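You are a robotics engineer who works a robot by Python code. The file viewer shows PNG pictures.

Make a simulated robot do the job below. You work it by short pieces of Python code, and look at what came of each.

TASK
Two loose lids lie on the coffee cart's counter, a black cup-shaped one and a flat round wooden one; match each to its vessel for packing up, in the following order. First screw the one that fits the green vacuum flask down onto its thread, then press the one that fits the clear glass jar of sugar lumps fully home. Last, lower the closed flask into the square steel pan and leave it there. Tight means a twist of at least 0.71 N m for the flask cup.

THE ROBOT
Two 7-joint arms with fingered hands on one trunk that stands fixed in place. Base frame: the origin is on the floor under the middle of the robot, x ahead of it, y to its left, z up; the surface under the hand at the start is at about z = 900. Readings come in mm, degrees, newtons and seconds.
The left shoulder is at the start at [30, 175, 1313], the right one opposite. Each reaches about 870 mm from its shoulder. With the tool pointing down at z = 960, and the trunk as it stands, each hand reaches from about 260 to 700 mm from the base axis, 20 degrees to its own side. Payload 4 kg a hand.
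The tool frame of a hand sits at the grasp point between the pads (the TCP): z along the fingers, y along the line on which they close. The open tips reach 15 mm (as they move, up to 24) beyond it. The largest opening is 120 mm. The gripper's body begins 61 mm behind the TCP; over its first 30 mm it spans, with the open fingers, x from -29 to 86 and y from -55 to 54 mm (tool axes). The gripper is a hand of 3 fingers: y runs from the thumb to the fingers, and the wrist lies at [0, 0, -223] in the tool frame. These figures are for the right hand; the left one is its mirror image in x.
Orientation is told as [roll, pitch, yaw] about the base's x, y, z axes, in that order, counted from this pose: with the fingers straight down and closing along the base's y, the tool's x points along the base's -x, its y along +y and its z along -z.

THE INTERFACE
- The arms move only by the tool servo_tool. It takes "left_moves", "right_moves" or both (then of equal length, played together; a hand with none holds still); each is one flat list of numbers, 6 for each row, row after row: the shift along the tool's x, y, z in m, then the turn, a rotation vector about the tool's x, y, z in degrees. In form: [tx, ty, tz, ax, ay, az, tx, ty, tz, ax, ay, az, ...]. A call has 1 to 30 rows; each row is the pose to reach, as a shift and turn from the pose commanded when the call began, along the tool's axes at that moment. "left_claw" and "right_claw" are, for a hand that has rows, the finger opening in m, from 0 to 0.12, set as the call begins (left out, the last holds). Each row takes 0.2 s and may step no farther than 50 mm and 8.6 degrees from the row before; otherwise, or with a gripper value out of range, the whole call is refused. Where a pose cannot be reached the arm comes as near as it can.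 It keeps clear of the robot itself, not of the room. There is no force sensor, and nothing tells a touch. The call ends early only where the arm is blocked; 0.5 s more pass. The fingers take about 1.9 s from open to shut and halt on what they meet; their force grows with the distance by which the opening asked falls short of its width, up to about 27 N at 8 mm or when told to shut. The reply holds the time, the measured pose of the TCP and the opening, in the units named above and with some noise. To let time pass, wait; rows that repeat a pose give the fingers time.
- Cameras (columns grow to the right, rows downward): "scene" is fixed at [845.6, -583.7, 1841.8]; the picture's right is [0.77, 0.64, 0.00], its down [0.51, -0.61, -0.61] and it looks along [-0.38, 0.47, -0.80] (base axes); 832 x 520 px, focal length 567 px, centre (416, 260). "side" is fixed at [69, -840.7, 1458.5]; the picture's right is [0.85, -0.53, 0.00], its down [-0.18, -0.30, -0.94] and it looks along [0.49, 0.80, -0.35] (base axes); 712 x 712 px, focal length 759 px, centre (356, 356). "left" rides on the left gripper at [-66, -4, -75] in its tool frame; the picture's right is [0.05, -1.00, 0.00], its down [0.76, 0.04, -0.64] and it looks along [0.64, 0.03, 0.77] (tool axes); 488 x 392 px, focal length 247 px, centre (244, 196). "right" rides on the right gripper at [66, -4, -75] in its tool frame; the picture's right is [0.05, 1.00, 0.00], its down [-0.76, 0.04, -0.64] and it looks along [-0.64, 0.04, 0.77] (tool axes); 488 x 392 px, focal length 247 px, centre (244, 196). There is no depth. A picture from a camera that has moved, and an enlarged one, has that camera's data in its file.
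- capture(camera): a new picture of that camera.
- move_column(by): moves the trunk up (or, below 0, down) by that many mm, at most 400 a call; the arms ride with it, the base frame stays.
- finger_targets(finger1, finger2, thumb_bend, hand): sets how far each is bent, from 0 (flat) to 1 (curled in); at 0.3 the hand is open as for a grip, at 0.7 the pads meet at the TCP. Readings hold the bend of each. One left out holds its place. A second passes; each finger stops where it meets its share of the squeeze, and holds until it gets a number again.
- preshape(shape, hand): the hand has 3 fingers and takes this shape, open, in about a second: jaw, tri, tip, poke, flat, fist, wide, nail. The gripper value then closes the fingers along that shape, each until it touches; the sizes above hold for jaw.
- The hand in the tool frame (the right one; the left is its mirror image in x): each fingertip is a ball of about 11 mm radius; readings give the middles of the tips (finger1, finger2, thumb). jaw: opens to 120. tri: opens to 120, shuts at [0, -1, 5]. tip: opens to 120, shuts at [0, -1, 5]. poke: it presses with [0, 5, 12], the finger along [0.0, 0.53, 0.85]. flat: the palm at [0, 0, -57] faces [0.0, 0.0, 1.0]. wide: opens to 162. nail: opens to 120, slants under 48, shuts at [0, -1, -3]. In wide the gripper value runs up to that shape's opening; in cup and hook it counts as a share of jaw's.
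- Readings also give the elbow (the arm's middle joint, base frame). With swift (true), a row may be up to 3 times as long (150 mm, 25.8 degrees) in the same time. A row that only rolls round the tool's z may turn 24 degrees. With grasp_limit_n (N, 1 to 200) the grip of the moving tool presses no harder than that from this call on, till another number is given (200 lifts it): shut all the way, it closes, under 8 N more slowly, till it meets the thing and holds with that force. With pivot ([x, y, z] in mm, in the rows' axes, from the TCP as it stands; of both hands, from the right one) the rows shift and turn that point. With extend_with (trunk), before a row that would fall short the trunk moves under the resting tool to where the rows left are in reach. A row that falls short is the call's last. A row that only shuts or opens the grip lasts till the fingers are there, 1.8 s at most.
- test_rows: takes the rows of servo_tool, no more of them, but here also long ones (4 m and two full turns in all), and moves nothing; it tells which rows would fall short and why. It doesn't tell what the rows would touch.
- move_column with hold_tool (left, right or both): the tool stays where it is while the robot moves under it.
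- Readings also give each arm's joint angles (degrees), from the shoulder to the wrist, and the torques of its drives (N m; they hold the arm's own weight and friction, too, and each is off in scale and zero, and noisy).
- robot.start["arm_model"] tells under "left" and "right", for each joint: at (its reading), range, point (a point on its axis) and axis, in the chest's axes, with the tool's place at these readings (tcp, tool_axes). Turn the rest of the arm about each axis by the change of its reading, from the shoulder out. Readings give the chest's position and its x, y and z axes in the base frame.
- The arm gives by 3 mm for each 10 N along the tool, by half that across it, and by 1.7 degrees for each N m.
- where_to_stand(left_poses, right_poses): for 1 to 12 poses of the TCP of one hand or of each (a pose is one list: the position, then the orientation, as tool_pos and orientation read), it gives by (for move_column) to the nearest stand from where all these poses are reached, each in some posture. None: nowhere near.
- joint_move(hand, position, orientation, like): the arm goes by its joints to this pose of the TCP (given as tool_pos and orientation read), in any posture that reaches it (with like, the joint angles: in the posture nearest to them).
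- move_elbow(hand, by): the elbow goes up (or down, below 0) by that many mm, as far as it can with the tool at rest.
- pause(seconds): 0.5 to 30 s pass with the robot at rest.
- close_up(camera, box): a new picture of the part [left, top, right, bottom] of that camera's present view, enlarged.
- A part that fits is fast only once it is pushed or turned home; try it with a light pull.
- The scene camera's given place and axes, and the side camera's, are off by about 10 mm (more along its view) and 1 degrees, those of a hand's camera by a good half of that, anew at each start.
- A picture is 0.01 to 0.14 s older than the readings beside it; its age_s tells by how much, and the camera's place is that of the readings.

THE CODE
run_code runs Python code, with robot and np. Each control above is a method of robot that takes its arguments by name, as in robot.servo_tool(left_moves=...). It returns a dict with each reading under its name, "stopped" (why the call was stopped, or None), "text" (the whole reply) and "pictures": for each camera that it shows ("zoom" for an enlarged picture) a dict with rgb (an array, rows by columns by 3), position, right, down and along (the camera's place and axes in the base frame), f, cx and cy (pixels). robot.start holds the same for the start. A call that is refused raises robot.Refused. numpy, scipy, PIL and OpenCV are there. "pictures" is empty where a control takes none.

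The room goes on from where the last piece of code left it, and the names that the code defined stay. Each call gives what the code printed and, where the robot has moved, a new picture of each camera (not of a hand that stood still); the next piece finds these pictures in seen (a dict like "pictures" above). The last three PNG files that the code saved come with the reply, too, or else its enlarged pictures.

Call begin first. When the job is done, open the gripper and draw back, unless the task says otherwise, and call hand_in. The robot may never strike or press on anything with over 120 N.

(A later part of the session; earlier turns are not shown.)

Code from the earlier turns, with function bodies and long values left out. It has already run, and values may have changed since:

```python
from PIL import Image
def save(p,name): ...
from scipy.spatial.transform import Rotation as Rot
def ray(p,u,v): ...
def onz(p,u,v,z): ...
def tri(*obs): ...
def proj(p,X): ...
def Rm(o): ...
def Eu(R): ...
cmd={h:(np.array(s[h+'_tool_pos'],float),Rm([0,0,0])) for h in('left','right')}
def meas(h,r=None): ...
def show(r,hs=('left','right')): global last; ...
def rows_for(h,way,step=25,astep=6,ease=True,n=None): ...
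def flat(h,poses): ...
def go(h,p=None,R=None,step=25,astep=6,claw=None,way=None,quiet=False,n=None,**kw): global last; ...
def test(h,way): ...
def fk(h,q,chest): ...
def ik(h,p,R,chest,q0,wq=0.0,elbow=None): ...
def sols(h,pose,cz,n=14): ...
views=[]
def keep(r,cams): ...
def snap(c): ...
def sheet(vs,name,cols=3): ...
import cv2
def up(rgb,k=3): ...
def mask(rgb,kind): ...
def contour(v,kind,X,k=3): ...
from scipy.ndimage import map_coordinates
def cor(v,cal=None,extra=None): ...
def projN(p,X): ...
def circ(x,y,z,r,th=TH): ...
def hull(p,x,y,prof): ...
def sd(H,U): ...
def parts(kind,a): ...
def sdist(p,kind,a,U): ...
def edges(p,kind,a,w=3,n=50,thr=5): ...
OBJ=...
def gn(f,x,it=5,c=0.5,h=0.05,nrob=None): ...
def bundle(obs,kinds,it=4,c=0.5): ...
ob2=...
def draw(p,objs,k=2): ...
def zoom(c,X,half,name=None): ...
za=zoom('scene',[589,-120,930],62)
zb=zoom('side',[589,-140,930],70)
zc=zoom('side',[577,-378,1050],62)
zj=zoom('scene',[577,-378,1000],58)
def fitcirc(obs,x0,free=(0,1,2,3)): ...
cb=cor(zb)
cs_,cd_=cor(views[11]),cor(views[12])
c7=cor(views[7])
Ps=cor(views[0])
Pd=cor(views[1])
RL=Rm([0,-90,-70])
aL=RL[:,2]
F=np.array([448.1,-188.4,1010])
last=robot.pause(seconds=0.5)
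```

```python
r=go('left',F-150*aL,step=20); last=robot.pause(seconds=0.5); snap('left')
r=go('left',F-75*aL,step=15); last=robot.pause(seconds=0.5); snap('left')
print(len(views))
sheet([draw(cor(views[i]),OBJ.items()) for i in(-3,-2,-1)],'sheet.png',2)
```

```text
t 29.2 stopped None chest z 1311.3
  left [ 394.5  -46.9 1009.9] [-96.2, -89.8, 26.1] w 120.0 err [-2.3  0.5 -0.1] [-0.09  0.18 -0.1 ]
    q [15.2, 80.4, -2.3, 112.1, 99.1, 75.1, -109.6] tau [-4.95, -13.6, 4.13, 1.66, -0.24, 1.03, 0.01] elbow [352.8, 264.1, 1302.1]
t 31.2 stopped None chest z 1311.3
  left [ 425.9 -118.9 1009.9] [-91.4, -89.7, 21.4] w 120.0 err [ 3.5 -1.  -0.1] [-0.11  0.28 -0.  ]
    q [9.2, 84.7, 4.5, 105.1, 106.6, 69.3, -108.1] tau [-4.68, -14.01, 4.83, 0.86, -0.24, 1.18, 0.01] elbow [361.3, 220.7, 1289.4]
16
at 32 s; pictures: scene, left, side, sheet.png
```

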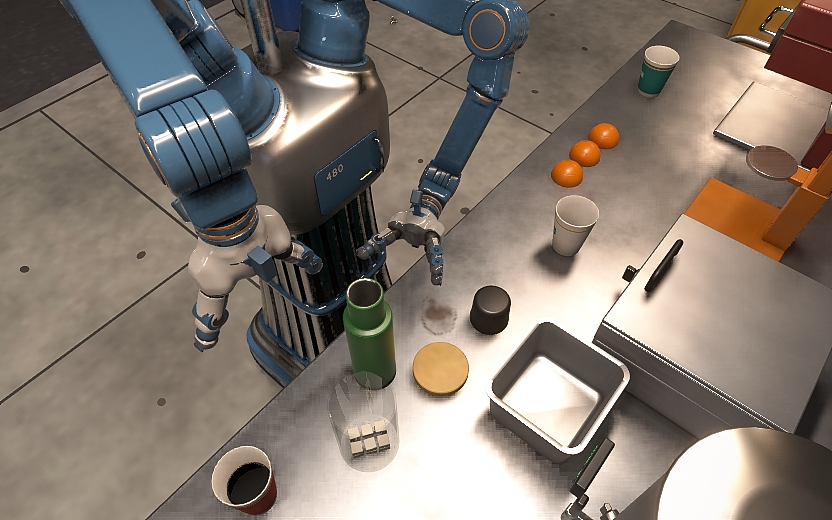

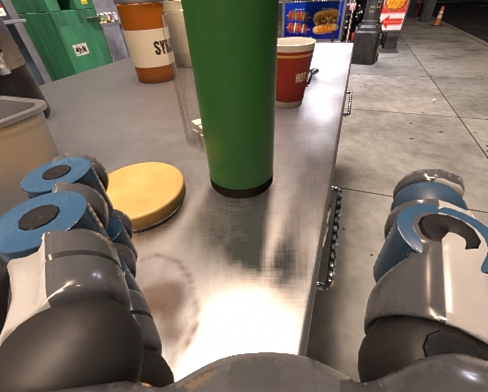

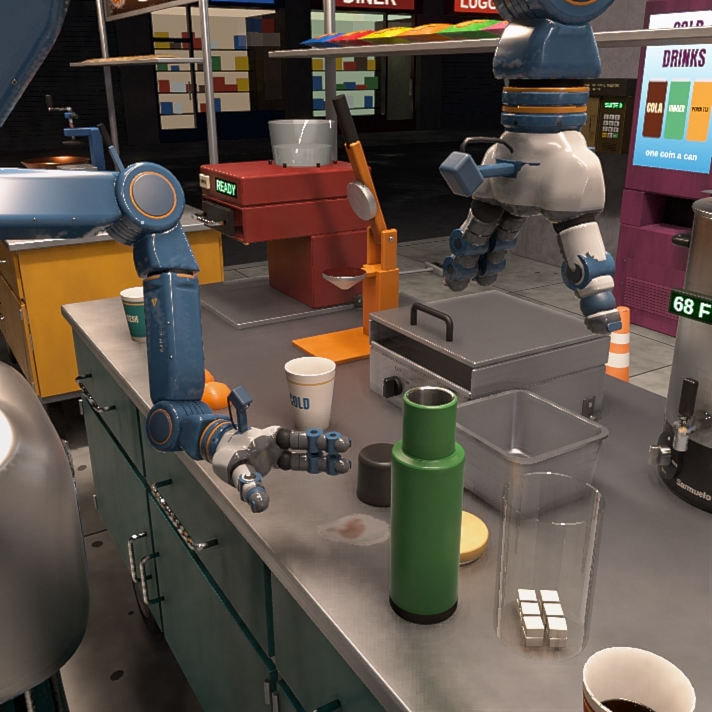

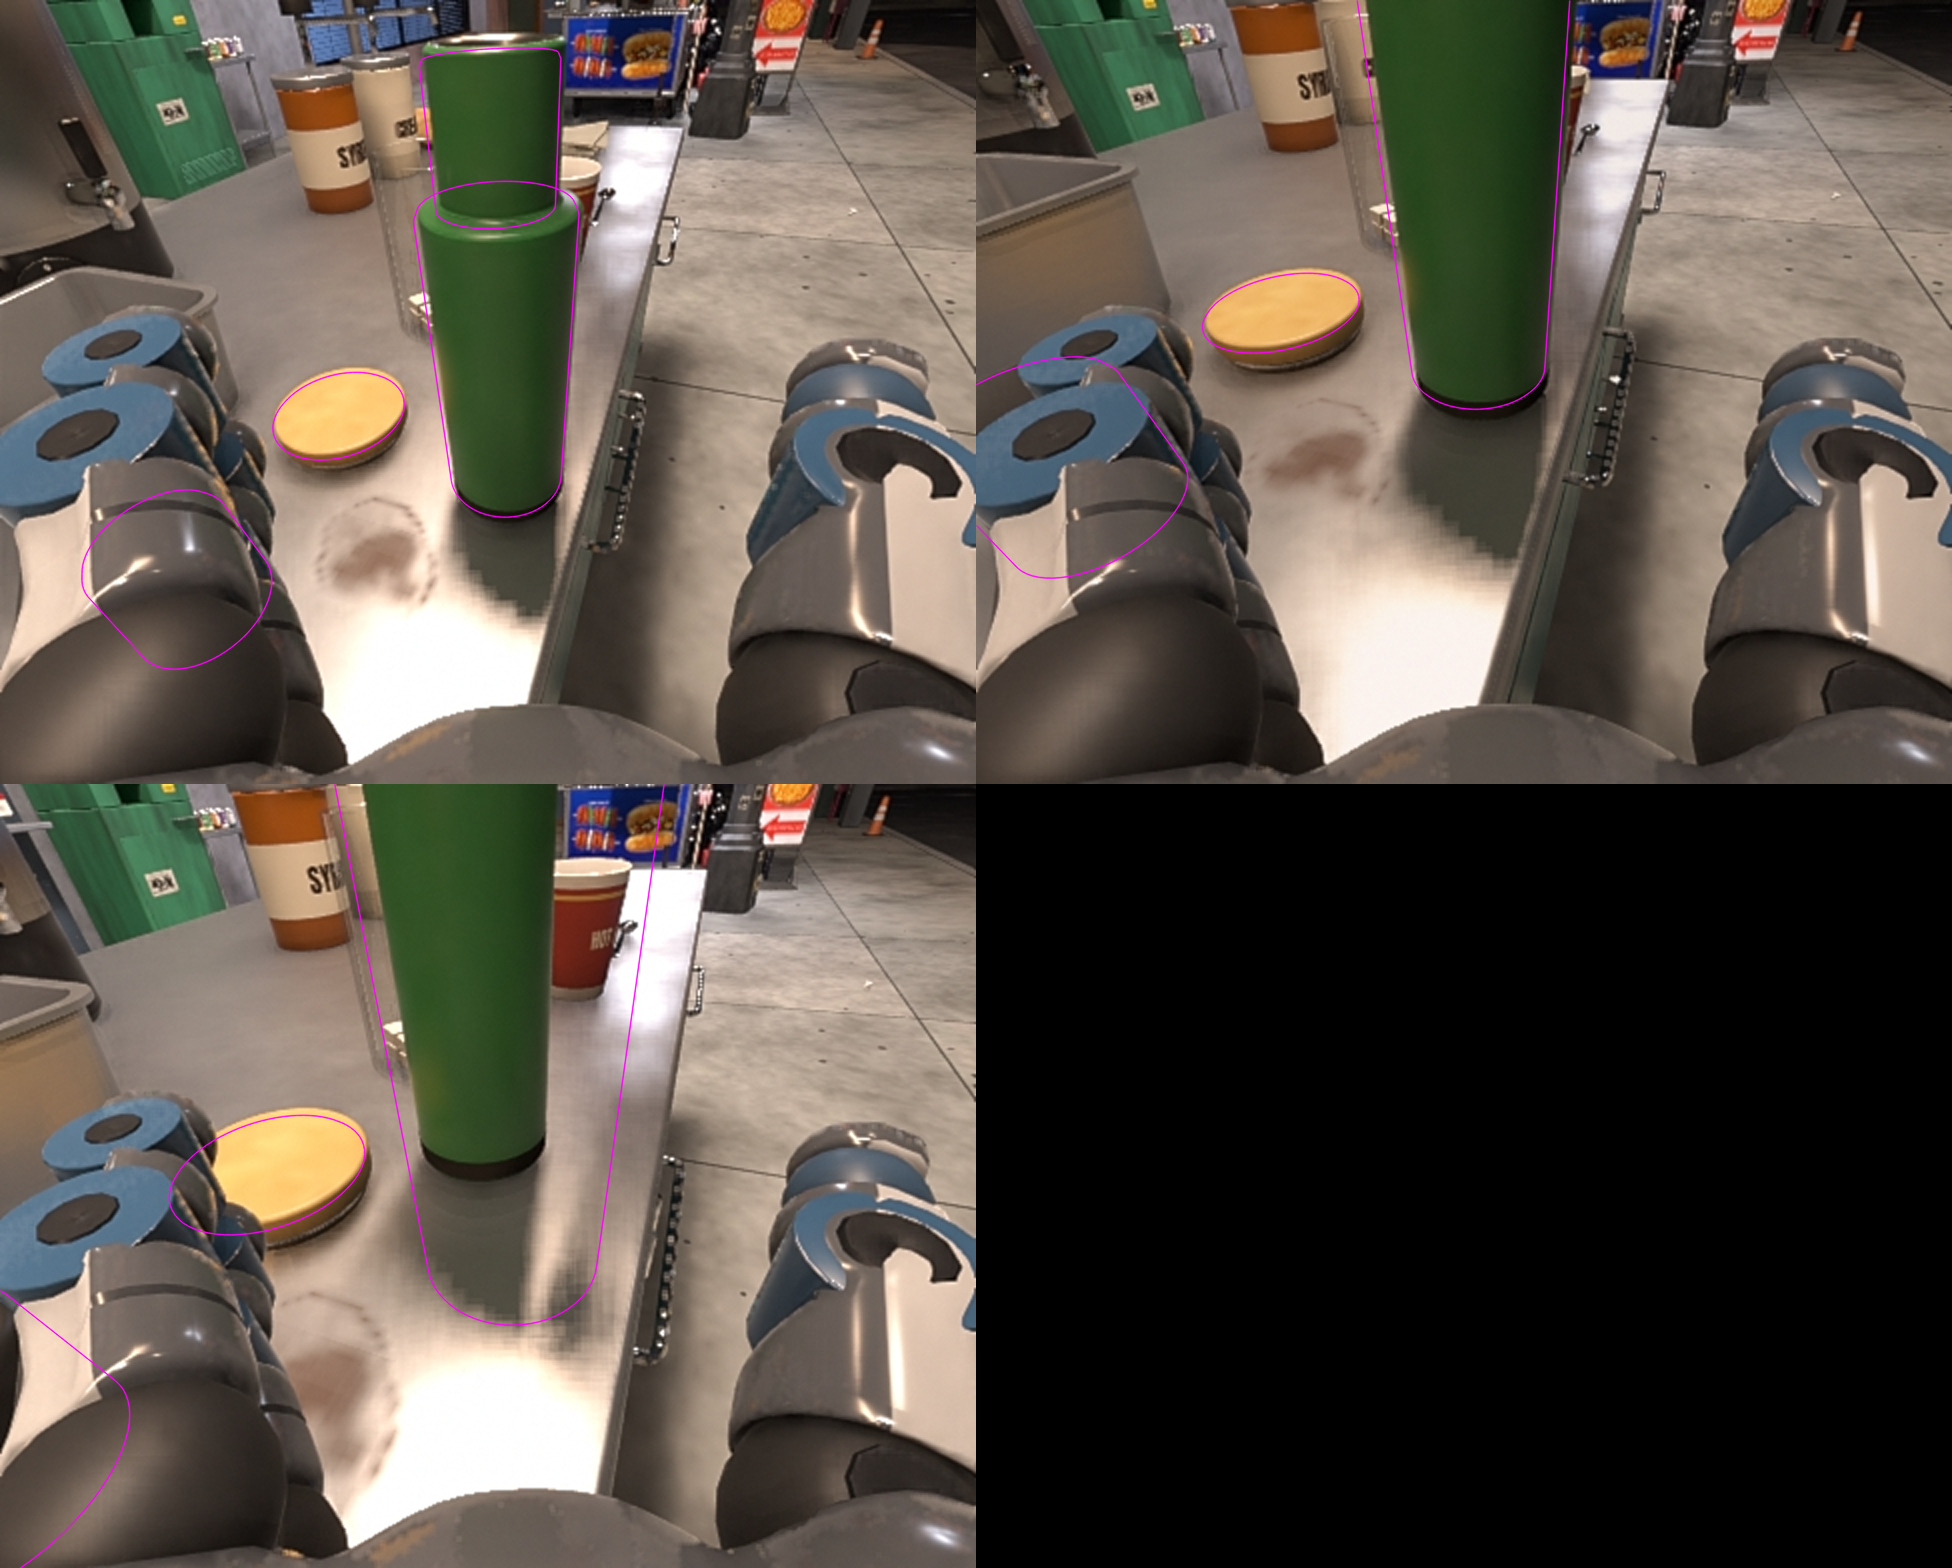

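```python
def fitobj(vs,kind,a,free,ws=(8,4,2),verbose=True):
    a=np.array(a,float).copy(); free=list(free); cv=[cor(v) for v in vs]
    for w in ws:
        E=[edges(p,kind,a,w=w) for p in cv]
        def f(x):
            b=a.copy();b[free]=x
            return np.concatenate([sdist(p,kind,b,U) for p,U in zip(cv,E) if len(U)])
        x,r=gn(f,a[free],5,c=max(.7,w/3)); a[free]=x
    if verbose: print(kind,a.round(1),'med',np.median(np.abs(r)).round(2),len(r))
    return a
def cap(c):
    d=dict(robot.capture(camera=c)['pictures'][c]); d['cam']=c; return d
print(tri((Ps,365,292),(Pd,430,396)))
g=OBJ['green'].copy(); g[:2]=tri((Ps,365,292),(Pd,430,396))[0][:2]
for k in range(2):
    vs=[cap('scene'),cap('side')]
    g=fitobj(vs,'green',g,(0,1),ws=(3,2))
    fitobj(vs,'black',OBJ['black'],(0,1),ws=(3,2)); fitobj(vs,'wood',OBJ['wood'],(0,1),ws=(3,2))
    if k==0: last=robot.pause(seconds=2)
show(last)
sheet([draw(cor(v),[('green',g),('black',OBJ['black']),('wood',OBJ['wood'])],1) for v in vs[1:]],'sheet.png',1)
```

```text
(array([ 496.4, -273. , 1151.9]), [1.3, 1.3])
green [ 496.7 -274.  1151.2   27.3 1094.1   38.   910. ] med 0.44 125
black [589.7 -49.7 963.6  37.5 898.1  34.2] med 0.03 84
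wood [ 588.4 -199.7  922.2   50.2    2.1] med 0.21 68
green [ 496.5 -273.9 1151.2   27.3 1094.1   38.   910. ] med 0.35 127
black [589.5 -49.5 963.6  37.5 898.1  34.2] med 0.22 83
wood [ 588.4 -199.6  922.2   50.2    2.1] med 0.2 68
t 34.2 stopped None chest z 1311.3
  left [ 425.9 -118.7 1009.9] [-84.8, -89.8, 14.8] w 120.0 err [ 3.5 -0.8 -0.1] [-0.05  0.19  0.  ]
    q [9.2, 84.6, 4.5, 105.1, 106.6, 69.3, -108.1] tau [-4.73, -13.55, 5.22, 0.5, -0.28, 1.17, 0.04] elbow [361.3, 220.7, 1289.4]
  right [ 479.7 -417.2 1299.5] [0.1, -0.2, 0.1] w 120.1 err [-0.3  2.8 -0.5] [ 0.1 -0.2  0.1]
    q [20.7, 23.6, 2.2, 74.5, -20.3, 75.9, -104.9] tau [-4.11, -14.17, 1.52, -6.65, -0.08, -0.04, 0.09] elbow [183.4, -329.9, 1565.9]
at 34 s; pictures: scene, side, sheet.png
```

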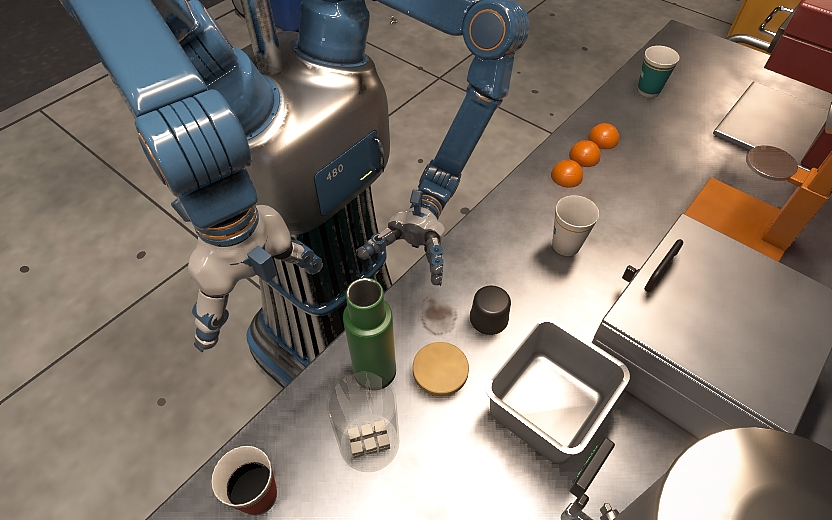

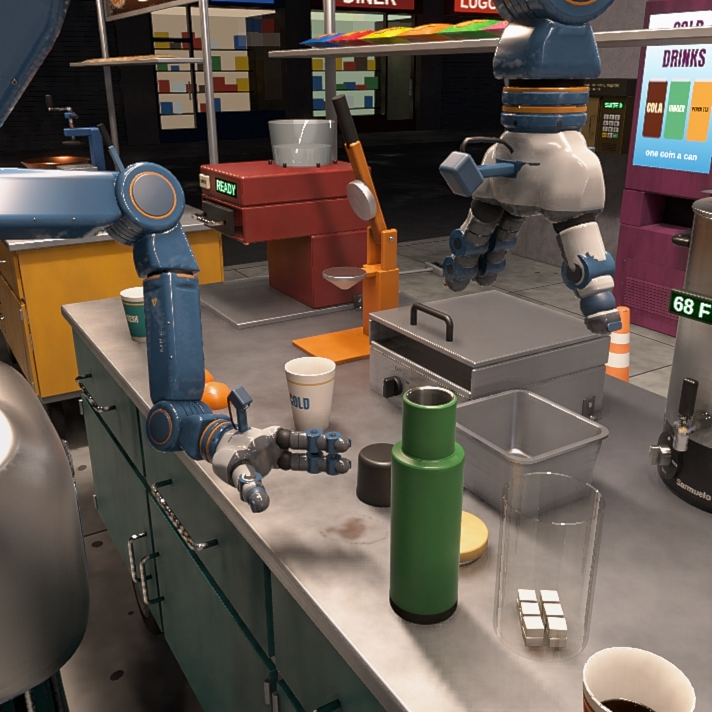

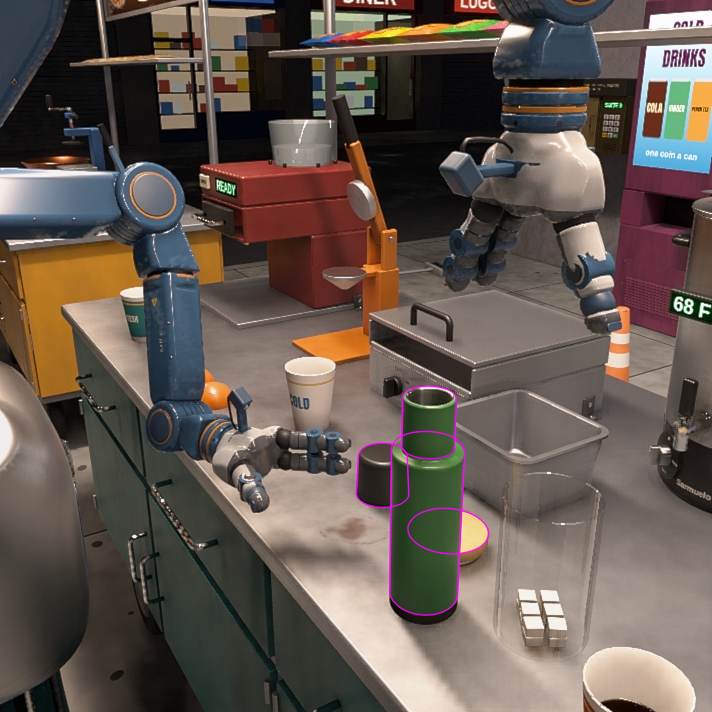

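```python
for w in(7,3,2):
    ob3=ob2+[(i,k,edges(cor(views[i]),k,OBJ[k],w=w)) for i,k in((13,'green'),(14,'green'),(13,'wood'),(14,'wood'),(15,'wood'))]
    bundle(ob3,list(OBJ),it=3,c=0.4 if w<5 else 1)
g=np.r_[g[:2],OBJ['green'][2:]]
g=fitobj([cap('scene'),cap('side')],'green',g,(0,1),ws=(3,2))
F=np.r_[g[:2],1010]
r=go('left',F-80*aL,step=14); last=robot.pause(seconds=0.5)
vl=cap('left'); fitobj([cap('scene'),cap('side')],'green',g,(0,1),ws=(3,2)); fitobj([vl],'green',g,(0,1))
```

```text
med px 0.36661837033260525
{'scene': array([ 9.53,  0.7 , -0.89, -0.03, -0.5 , -0.08]), 'side': array([-5.14,  5.  , -5.56,  0.37, -0.3 ,  0.17]), 'left': array([-5.98,  0.87, -5.81,  0.62,  0.19, -0.35]), 'right': array([ 1.53, -3.59,  7.46,  0.18,  0.01,  0.28])}
{'green': array([ 447.9, -188.1, 1152.6,   27.3, 1094.6,   38.2,  910.7]), 'wood': array([ 588.9, -199.8,  923.3,   50.3,    2.2]), 'black': array([589.6, -49.2, 965.3,  37.4, 899.3,  34.2])}
med px 0.33424921142276
{'scene': array([ 7.47,  0.38, -0.04, -0.06, -0.39, -0.12]), 'side': array([-5.6 ,  3.26, -4.55,  0.27, -0.27,  0.18]), 'left': array([-5.74,  0.91, -5.97,  0.63,  0.15, -0.3 ]), 'right': array([ 1.77, -3.46,  7.45,  0.21, -0.02,  0.26])}
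{'green': array([ 447.8, -188.2, 1153. ,   27.3, 1095.2,   38.1,  911.1]), 'wood': array([ 588.9, -199.9,  923.5,   50.2,    2.2]), 'black': array([589.6, -49.1, 965.1,  37.5, 899.3,  34.2])}
med px 0.31648062760880075
{'scene': array([ 7.28,  1.27, -0.31, -0.  , -0.37, -0.11]), 'side': array([-5.57,  2.93, -4.54,  0.25, -0.27,  0.18]), 'left': array([-5.64,  0.9 , -6.04,  0.63,  0.14, -0.27]), 'right': array([ 1.8 , -3.39,  7.37,  0.21, -0.03,  0.26])}
{'green': array([ 447.8, -188.2, 1153.1,   27.3, 1095.5,   38.1,  911.3]), 'wood': array([ 588.9, -199.9,  923.6,   50.2,    2.2]), 'black': array([589.6, -49.1, 965.1,  37.5, 899.3,  34.2])}
green [ 496.4 -273.8 1153.1   27.3 1095.5   38.1  911.3] med 0.34 125
t 36.1 stopped None chest z 1311.4
  left [ 469.  -197.7 1009.3] [-81.9, -89.8, 12.0] w 120.0 err [-0.1  1.  -0.7] [-0.04  0.2   0.1 ]
    q [1.0, 90.2, 9.6, 91.3, 112.4, 62.7, -102.3] tau [-5.07, -15.23, 5.81, -0.34, -0.1, 1.21, -0.01] elbow [361.0, 164.9, 1278.6]
green [ 496.4 -274.1 1153.1   27.3 1095.5   38.1  911.3] med 0.55 123
green [ 495.2 -271.3 1153.1   27.3 1095.5   38.1  911.3] med 0.26 31
at 37 s; pictures: scene, left, side
```

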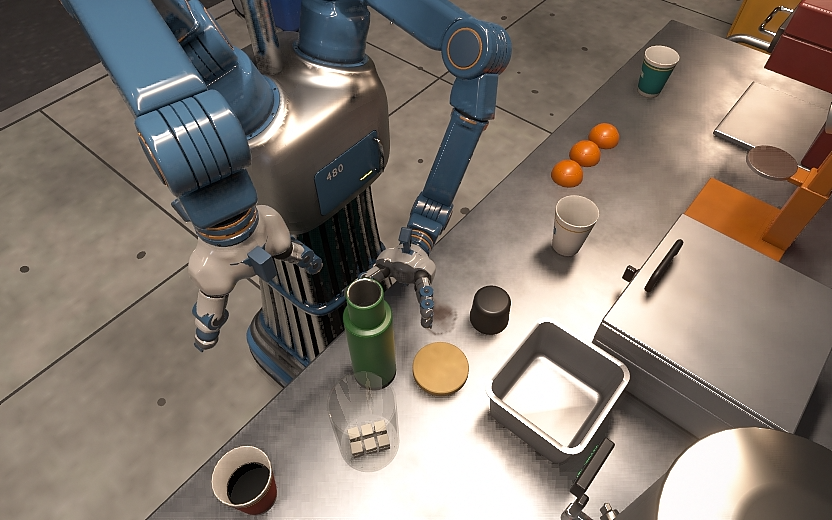

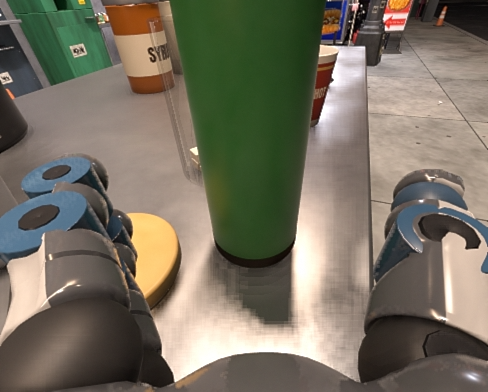

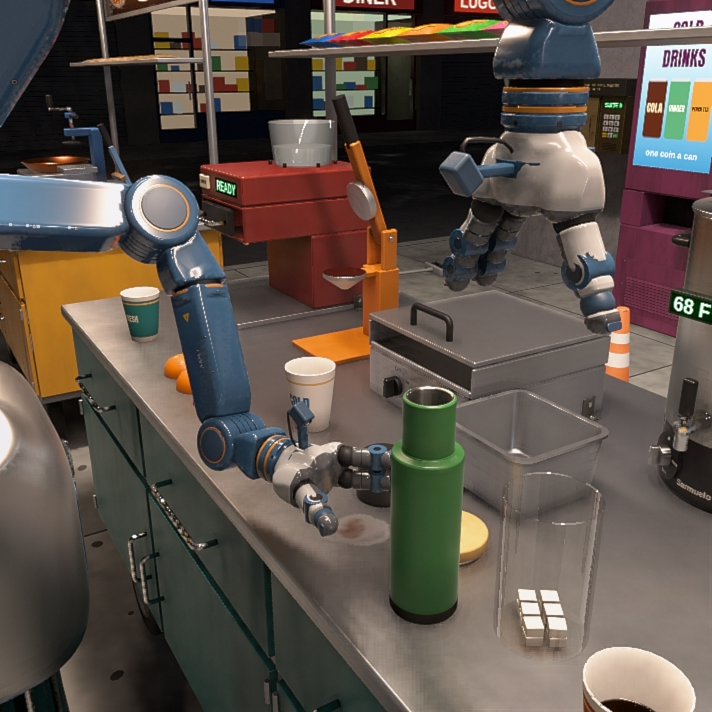

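```python
def settle(h,p,R=None,tol=0.7,it=3,quiet=False):
    global last
    p=np.array(p,float)
    for i in range(it):
        e=p-meas(h)[0]
        if np.linalg.norm(e)<tol: break
        r=go(h,cmd[h][0]+e*0.8,R,quiet=True)
    if not quiet: show(last,(h,)); print('   to target',(meas(h)[0]-p).round(1))
F=np.r_[496.2,-273.3,990]
r=go('left',way=[(F-70*aL,RL),(F,RL)],step=12)
settle('left',F)
vl=cap('left'); fitobj([cap('scene'),cap('side')],'green',g,(0,1),ws=(3,2)); print(last['left_fingertips'])
```

```text
t 38.7 stopped None chest z 1311.4
  left [ 495.9 -273.7  990.4] [-83.5, -89.8, 13.6] w 120.0 err [-0.3 -0.4  0.4] [-0.05  0.19  0.1 ]
    q [-5.9, 99.7, 13.5, 72.9, 113.5, 56.2, -95.8] tau [-5.87, -16.32, 6.08, -1.84, 0.07, 1.18, 0.07] elbow [350.6, 103.8, 1238.0]
t 38.7 stopped None chest z 1311.4
  left [ 495.9 -273.7  990.4] [-83.5, -89.8, 13.6] w 120.0 err [-0.3 -0.4  0.4] [-0.05  0.19  0.1 ]
    q [-5.9, 99.7, 13.5, 72.9, 113.5, 56.2, -95.8] tau [-5.87, -16.32, 6.08, -1.84, 0.07, 1.18, 0.07] elbow [350.6, 103.8, 1238.0]
   to target [-0.3 -0.4  0.4]
green [ 496.1 -274.1 1153.1   27.3 1095.5   38.1  911.3] med 0.47 119
[[-15.4, 71.2, 5.9], [14.8, 71.1, 5.1], [0.1, -73.1, 2.9]]
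at 39 s; pictures: scene, left, side
```

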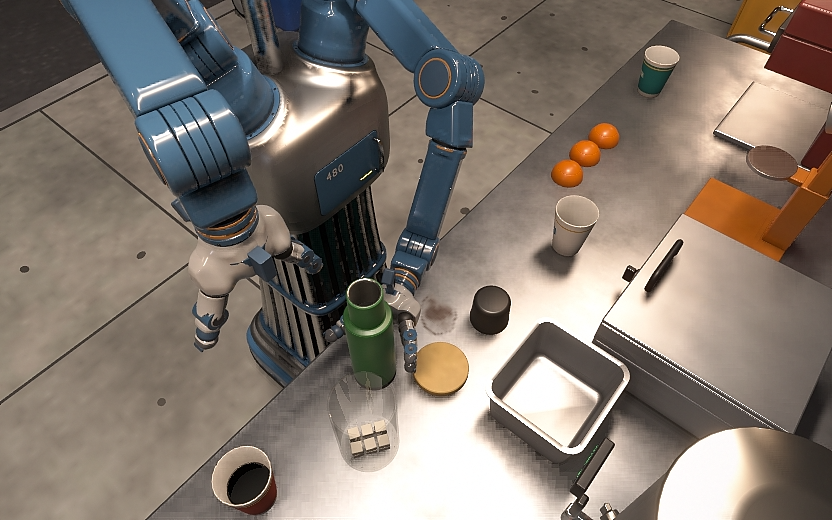

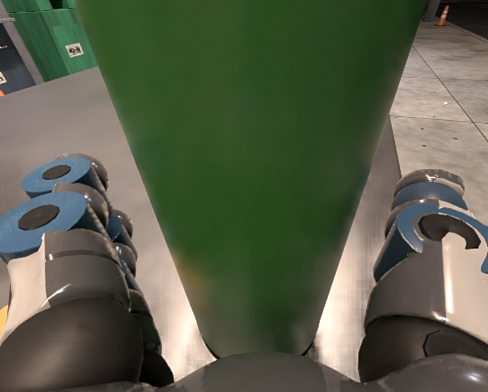

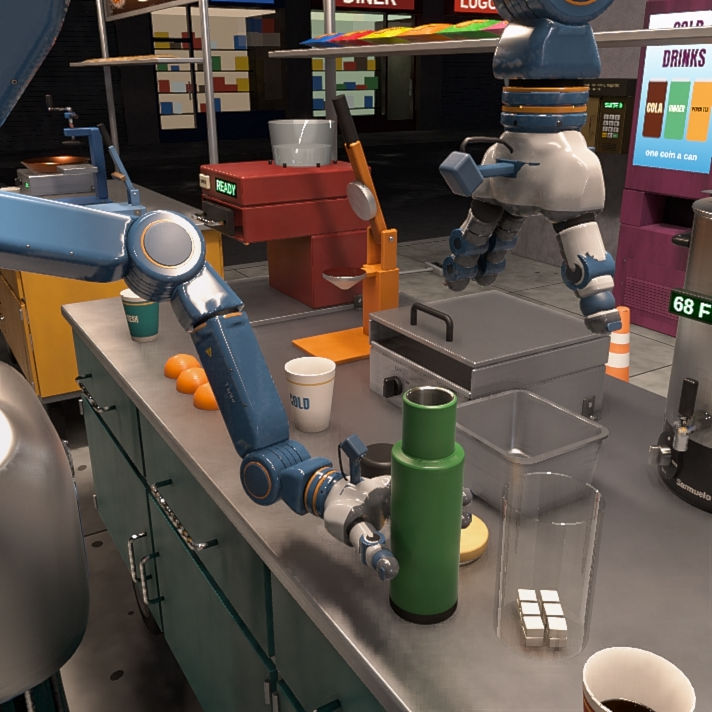

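```python
def grip(h,w,lim=None,n=1):
    global last
    kw={} if lim is None else {'grasp_limit_n':lim}
    r=robot.servo_tool(**{h+'_moves':[0.]*6*n,h+'_claw':w/1000},**kw); last=r
    print('grip',h,'w',r[h+'_width'],'bend',r[h+'_bend'],'tips',r[h+'_fingertips'],r['stopped'])
    return r
grip('left',86); grip('left',0,6); last=robot.pause(seconds=0.5)
fitobj([cap('scene'),cap('side')],'green',g,(0,1),ws=(3,2))
grip('left',0,200,n=4); show(last,('left',))
fitobj([cap('scene'),cap('side')],'green',g,(0,1),ws=(3,2))
```

```text
grip left w 83.4 bend [0.42, 0.42, 0.43] tips [[-15.8, 53.4, 5.8], [15.0, 53.2, 4.9], [0.1, -53.7, 3.3]] None
grip left w 69.1 bend [0.47, 0.47, 0.47] tips [[-15.0, 45.3, 4.9], [15.5, 45.4, 6.4], [0.1, -46.0, 2.6]] None
green [ 496.2 -274.  1153.1   27.3 1095.5   38.1  911.3] med 0.49 115
grip left w 66.0 bend [0.48, 0.47, 0.48] tips [[-14.8, 43.6, 5.0], [15.1, 44.1, 5.2], [-0.4, -44.0, 3.1]] None
t 43.1 stopped None chest z 1311.4
  left [ 494.7 -274.1  991.4] [-84.9, -89.8, 15.0] w 66.0 err [-1.5 -0.8  1.4] [-0.05  0.19  0.1 ]
    q [-6.0, 99.7, 13.5, 72.9, 113.6, 56.2, -95.9] tau [-4.96, -16.07, 5.49, -1.97, 0.03, 1.21, 0.06] elbow [350.1, 108.2, 1241.6]
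green [ 496.1 -273.8 1153.1   27.3 1095.5   38.1  911.3] med 0.41 117
at 43 s; pictures: scene, left, side
```

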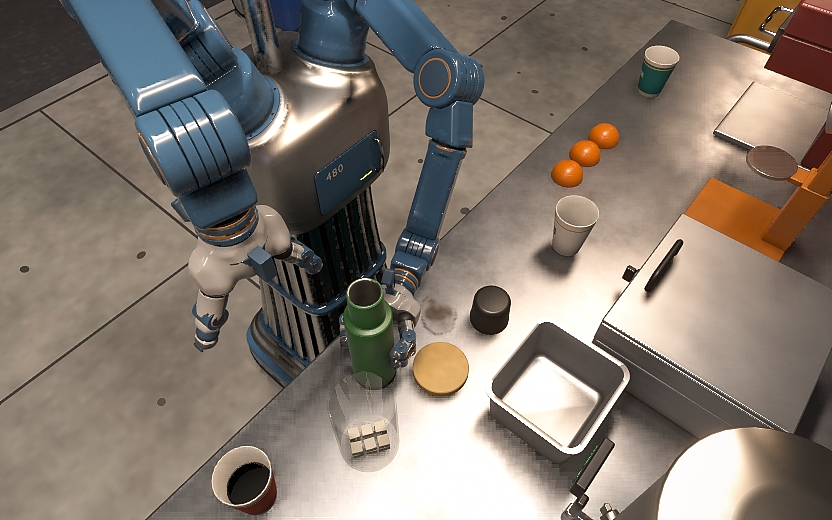

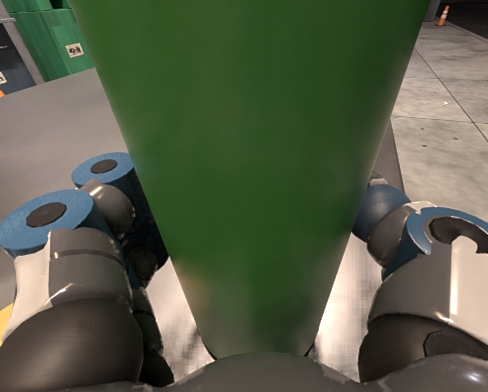

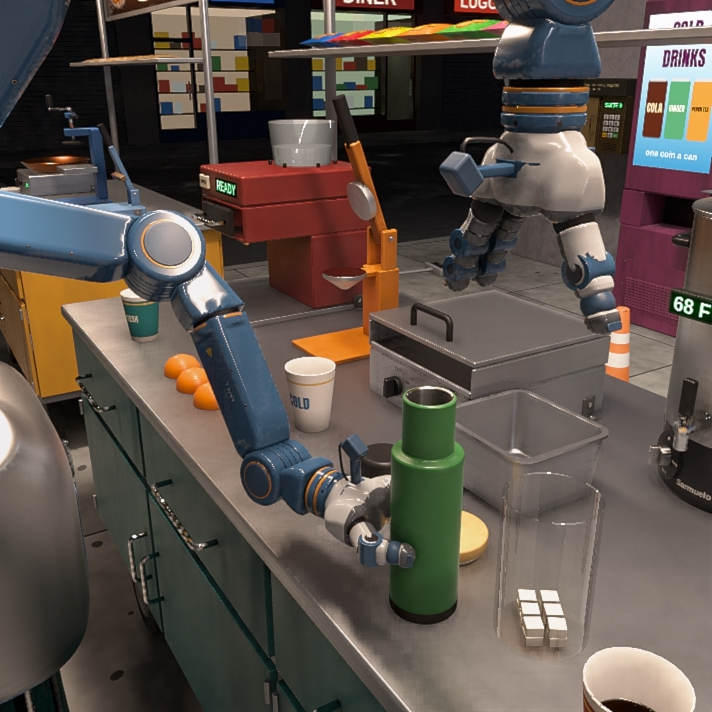

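```python
vl=cap('left'); fitobj([vl],'green',g,(0,1))
def tipsW(h):
    p,R=meas(h); return p+np.array(last[h+'_fingertips'])@R.T
def mark(v,pts,rad=11):
    p=cor(v); im=v['rgb'].copy()
    for X in pts:
        u=proj(p,X); rr=rad*p['f']/((X-p['position'])@p['along'])
        cv2.circle(im,(int(u[0]),int(u[1])),int(rr),(255,0,255),1,cv2.LINE_AA)
    return im
za=zoom('scene',F,60); zb=zoom('side',F,70)
Image.fromarray(mark(za,tipsW('left'))).save('a.png'); Image.fromarray(mark(zb,tipsW('left'))).save('b.png'); Image.fromarray(up(mark(vl,tipsW('left')),2)).save('c.png')
```

```text
Traceback (most recent call last):
  File "code21", line 2, in <module>
    vl=cap('left'); fitobj([vl],'green',g,(0,1))
                    ~~~~~~^^^^^^^^^^^^^^^^^^^^^^
  File "code17", line 9, in fitobj
    x,r=gn(f,a[free],5,c=max(.7,w/3)); a[free]=x
        ~~^^^^^^^^^^^^^^^^^^^^^^^^^^^
  File "code11", line 4, in gn
    r=f(x); J=np.stack([(f(x+d)-r)/h for d in np.eye(len(x))*h],1)
  File "code17", line 8, in f
    return np.concatenate([sdist(p,kind,b,U) for p,U in zip(cv,E) if len(U)])
           ~~~~~~~~~~~~~~^^^^^^^^^^^^^^^^^^^^^^^^^^^^^^^^^^^^^^^^^^^^^^^^^^^^
ValueError: need at least one array to concatenate
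at 43 s; pictures: none, as the robot has not moved
```

```python
def tipsW(h):
    p,R=meas(h); return p+np.array(last[h+'_fingertips'])@R.T
def mark(v,pts,rad=11):
    p=cor(v); im=v['rgb'].copy()
    for X in pts:
        u=proj(p,X); rr=rad*p['f']/((X-p['position'])@p['along'])
        cv2.circle(im,(int(u[0]),int(u[1])),int(rr),(255,0,255),1,cv2.LINE_AA)
    return im
za=zoom('scene',F,60); zb=zoom('side',F,70)
Image.fromarray(mark(za,tipsW('left'))).save('a.png'); Image.fromarray(mark(zb,tipsW('left'))).save('b.png'); Image.fromarray(up(mark(vl,tipsW('left')),2)).save('c.png')
```

```text
at 43 s; pictures: a.png, b.png, c.png
```

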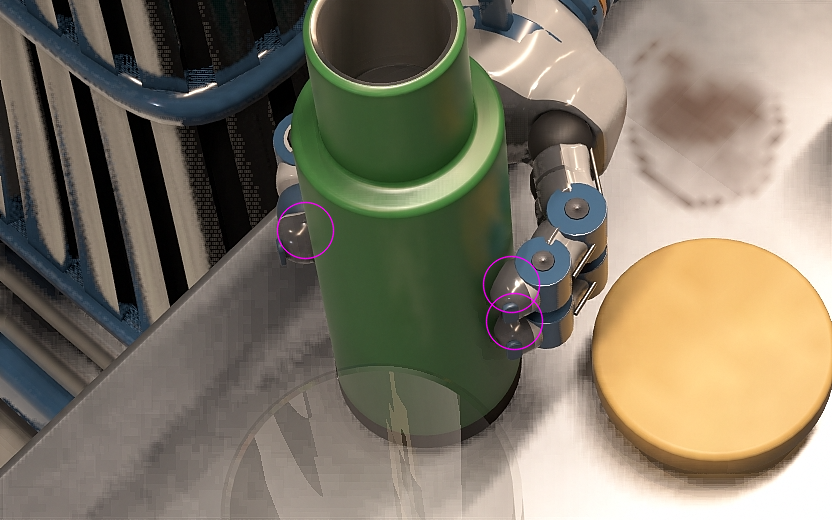

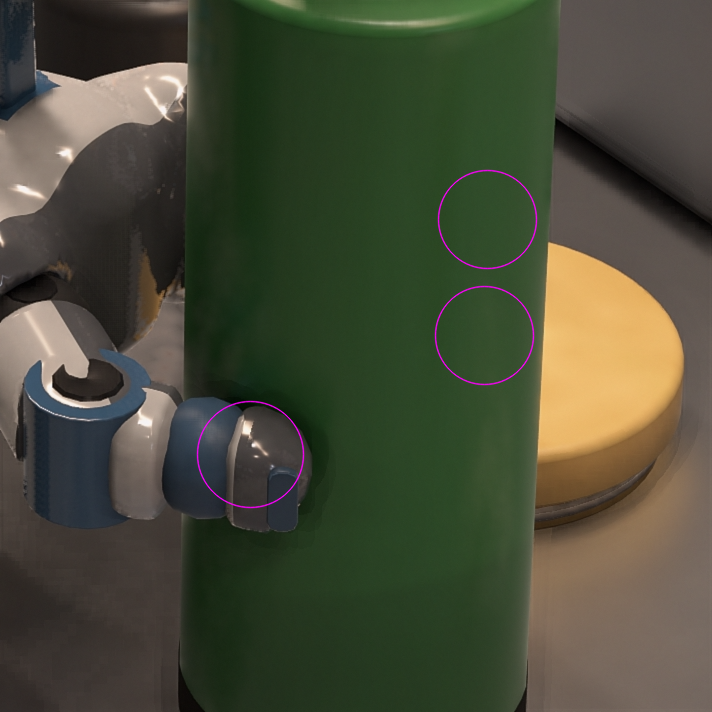

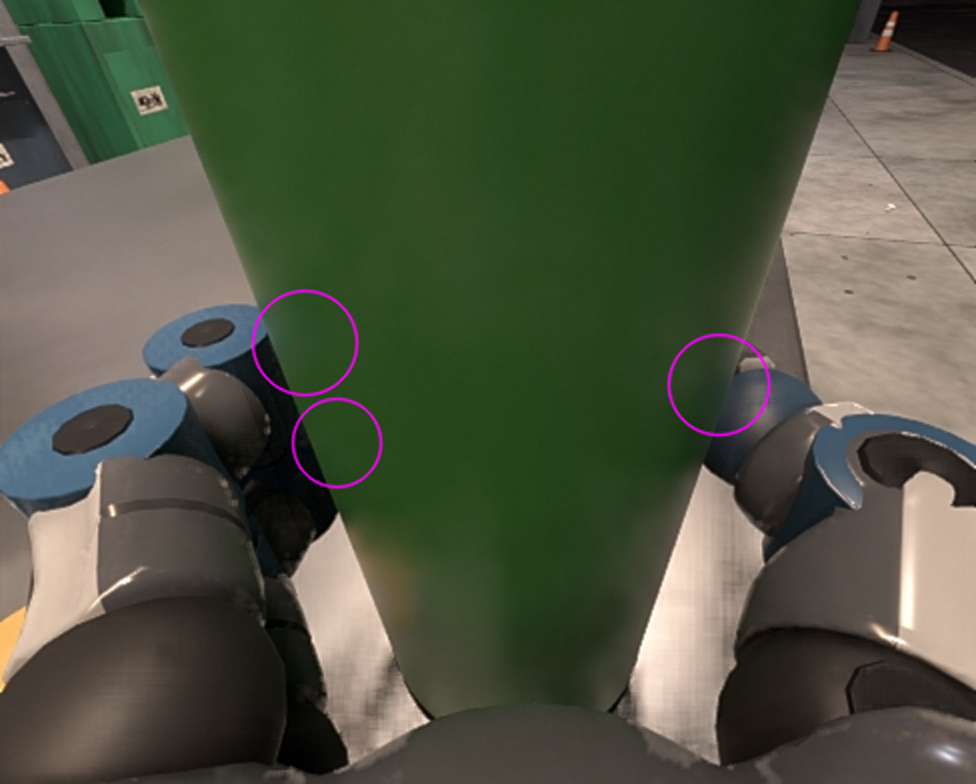

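```python
W=np.array([460,50,990.])
test('left',[(F+[0,0,25],RL),([455,-160,1015],RL),(W+[0,0,25],RL),(W,RL)])
t0=np.array(last['left_joint torques'])
r=go('left',cmd['left'][0]+[0,0,25],step=6)
def flaskfit(pos,dz=0,save_=None,cams=('scene','side')):
    # fits x,y of base, tilt and lift; returns base xy, top xy, dz
    vs=[zoom(c,[pos[0],pos[1],1025+dz],{'scene':75,'side':135}[c]) for c in cams]
    a=np.array([pos[0],pos[1],0,0,dz],float)
    prof=parts('green',OBJ['green'])[2]
    def hl(p,a):
        out=[]
        for pr in prof:
            pts=np.concatenate([circ(0,0,z-899,r) for z,r in pr])
            pts=Rot.from_rotvec([-a[3]/254,a[2]/254,0]).apply(pts)+[a[0],a[1],899+a[4]]
            out.append(cv2.convexHull(projN(p,pts).astype(np.float32))[:,0,:].astype(float))
        return out
    return genfit(vs,hl,a,save_=save_)
def edgesH(p,Hs,w=3,n=70,thr=5):
    im=cv2.GaussianBlur(p['rgb'].astype(np.float32),(0,0),0.8); h,W_=im.shape[:2]; out=[]
    for H in Hs:
        Hc=np.vstack([H,H[:1]]); S=np.r_[0,np.cumsum(np.linalg.norm(np.diff(Hc,axis=0),axis=1))]
        g_=lambda t:np.array([np.interp(t%S[-1],S,Hc[:,0]),np.interp(t%S[-1],S,Hc[:,1])])
        for t in np.linspace(0,S[-1],n,endpoint=False):
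            u=g_(t); T=g_(t+1)-g_(t-1); T/=np.linalg.norm(T); N=np.array([T[1],-T[0]])
            if not(5<u[0]<W_-5 and 5<u[1]<h-5): continue
            if min(sd(H2,u[None])[0] for H2 in Hs)<-0.3: continue
            ss=np.arange(-w-.5,w+.51,.25); pr_=0
            for dt in(-1.5,0,1.5):
                q=u+ss[:,None]*N+dt*T-0.5
                pr_=pr_+np.stack([map_coordinates(im[...,c],[q[:,1],q[:,0]],order=1) for c in range(3)],1)/3
            gr=np.linalg.norm(pr_[4:]-pr_[:-4],axis=1); j=gr.argmax()
            if gr[j]>thr and 0<j<len(gr)-1: out.append(u+ss[j+2]*N)
    return np.array(out).reshape(-1,2)
def genfit(vs,hl,a,free=None,ws=(14,7,3,2),save_=None,thr=4):
    a=np.array(a,float); free=list(range(len(a))) if free is None else list(free); cv=[cor(v) for v in vs]
    for w in ws:
        E=[edgesH(p,hl(p,a),w=w,thr=thr) for p in cv]
        def f(x):
            b=a.copy();b[free]=x
            return np.concatenate([np.min([sd(H,U) for H in hl(p,b)],0) for p,U in zip(cv,E) if len(U)])
        x,r=gn(f,a[free],6,c=max(.7,w/4)); a[free]=x
    print('fit',a.round(1),'med',np.median(np.abs(r)).round(2),[len(e) for e in E])
    if save_:
        ims=[]
        for p in cv:
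            im=p['rgb'].copy()
            for H in hl(p,a): cv2.polylines(im,[((H-.5)*16).astype(np.int32)],True,(255,0,255),1,cv2.LINE_AA,4)
            ims.append(im)
        hcat(ims,save_)
    return a
def hcat(ims,name):
    h=max(i.shape[0] for i in ims); Image.fromarray(np.hstack([np.pad(i,((0,h-i.shape[0]),(0,0),(0,0))) for i in ims])).save(name)
a=flaskfit(F,25,'a.png')
```

```text
every row is in reach
left fingertips at the last pose, as now bent (base frame): [[502.0, 60.0, 1005.0], [503.0, 61.0, 975.0], [419.0, 32.0, 990.0]]
t 45.0 stopped None chest z 1311.4
  left [ 496.4 -273.4 1015.7] [-79.3, -89.8, 9.4] w 66.0 err [ 0.2 -0.1  0.7] [-0.03  0.2   0.1 ]
    q [-5.9, 95.7, 14.5, 77.7, 115.1, 55.4, -97.4] tau [-5.95, -17.1, 7.24, -2.16, -0.13, 2.01, 0.08] elbow [353.7, 112.2, 1262.7]
fit [ 4.963e+02 -2.730e+02  1.600e+00  4.000e-01  2.400e+01] med 0.55 [80, 94]
at 45 s; pictures: scene, left, side, a.png
```

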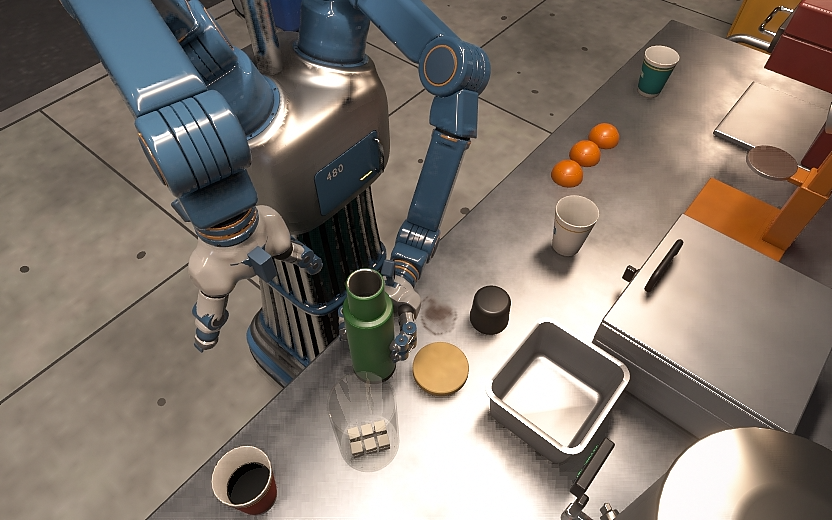

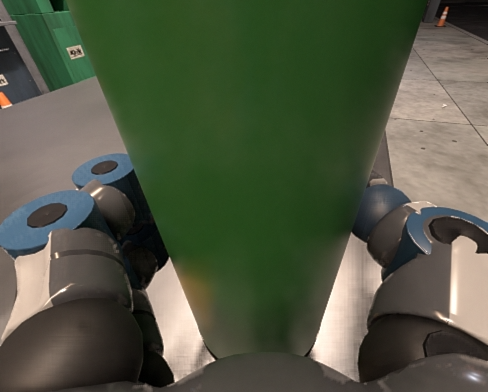

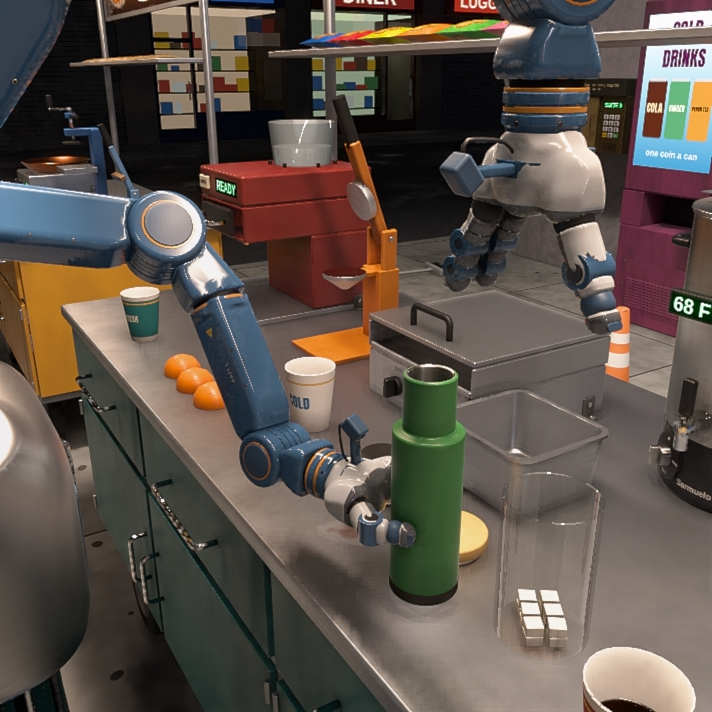

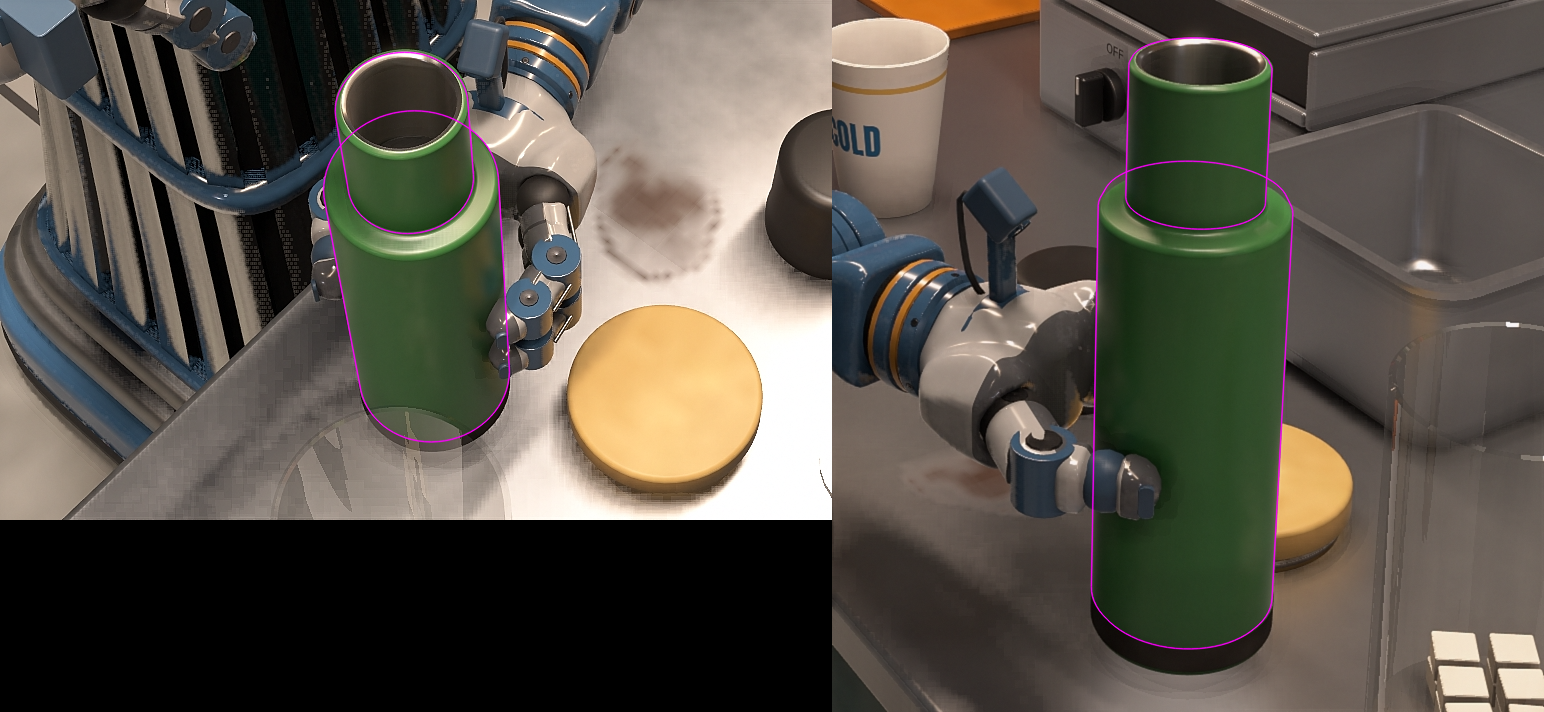

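```python
np.set_printoptions(suppress=True,linewidth=150)
r=go('left',way=[([455,-160,1018],RL),(W+[0,0,28],RL),(W+[0,0,8],RL)],step=14)
a=flaskfit(W,8,'a.png')
```

```text
t 50.8 stopped None chest z 1314.0
  left [458.4  50.4 997.2] [-100.7, -89.8, 30.7] w 66.2 err [-1.6  0.4 -0.8] [-0.1   0.17  0.  ]
    q [22.0, 78.4, -7.0, 96.4, 86.7, 78.3, -91.8] tau [-5.6, -16.01, 4.56, 0.08, 0.09, 1.91, 0.0] elbow [336.9, 304.1, 1300.6]
fit [461.9  53.7  -1.4   0.9   7. ] med 0.4 [88, 88]
at 51 s; pictures: scene, left, side, a.png
```

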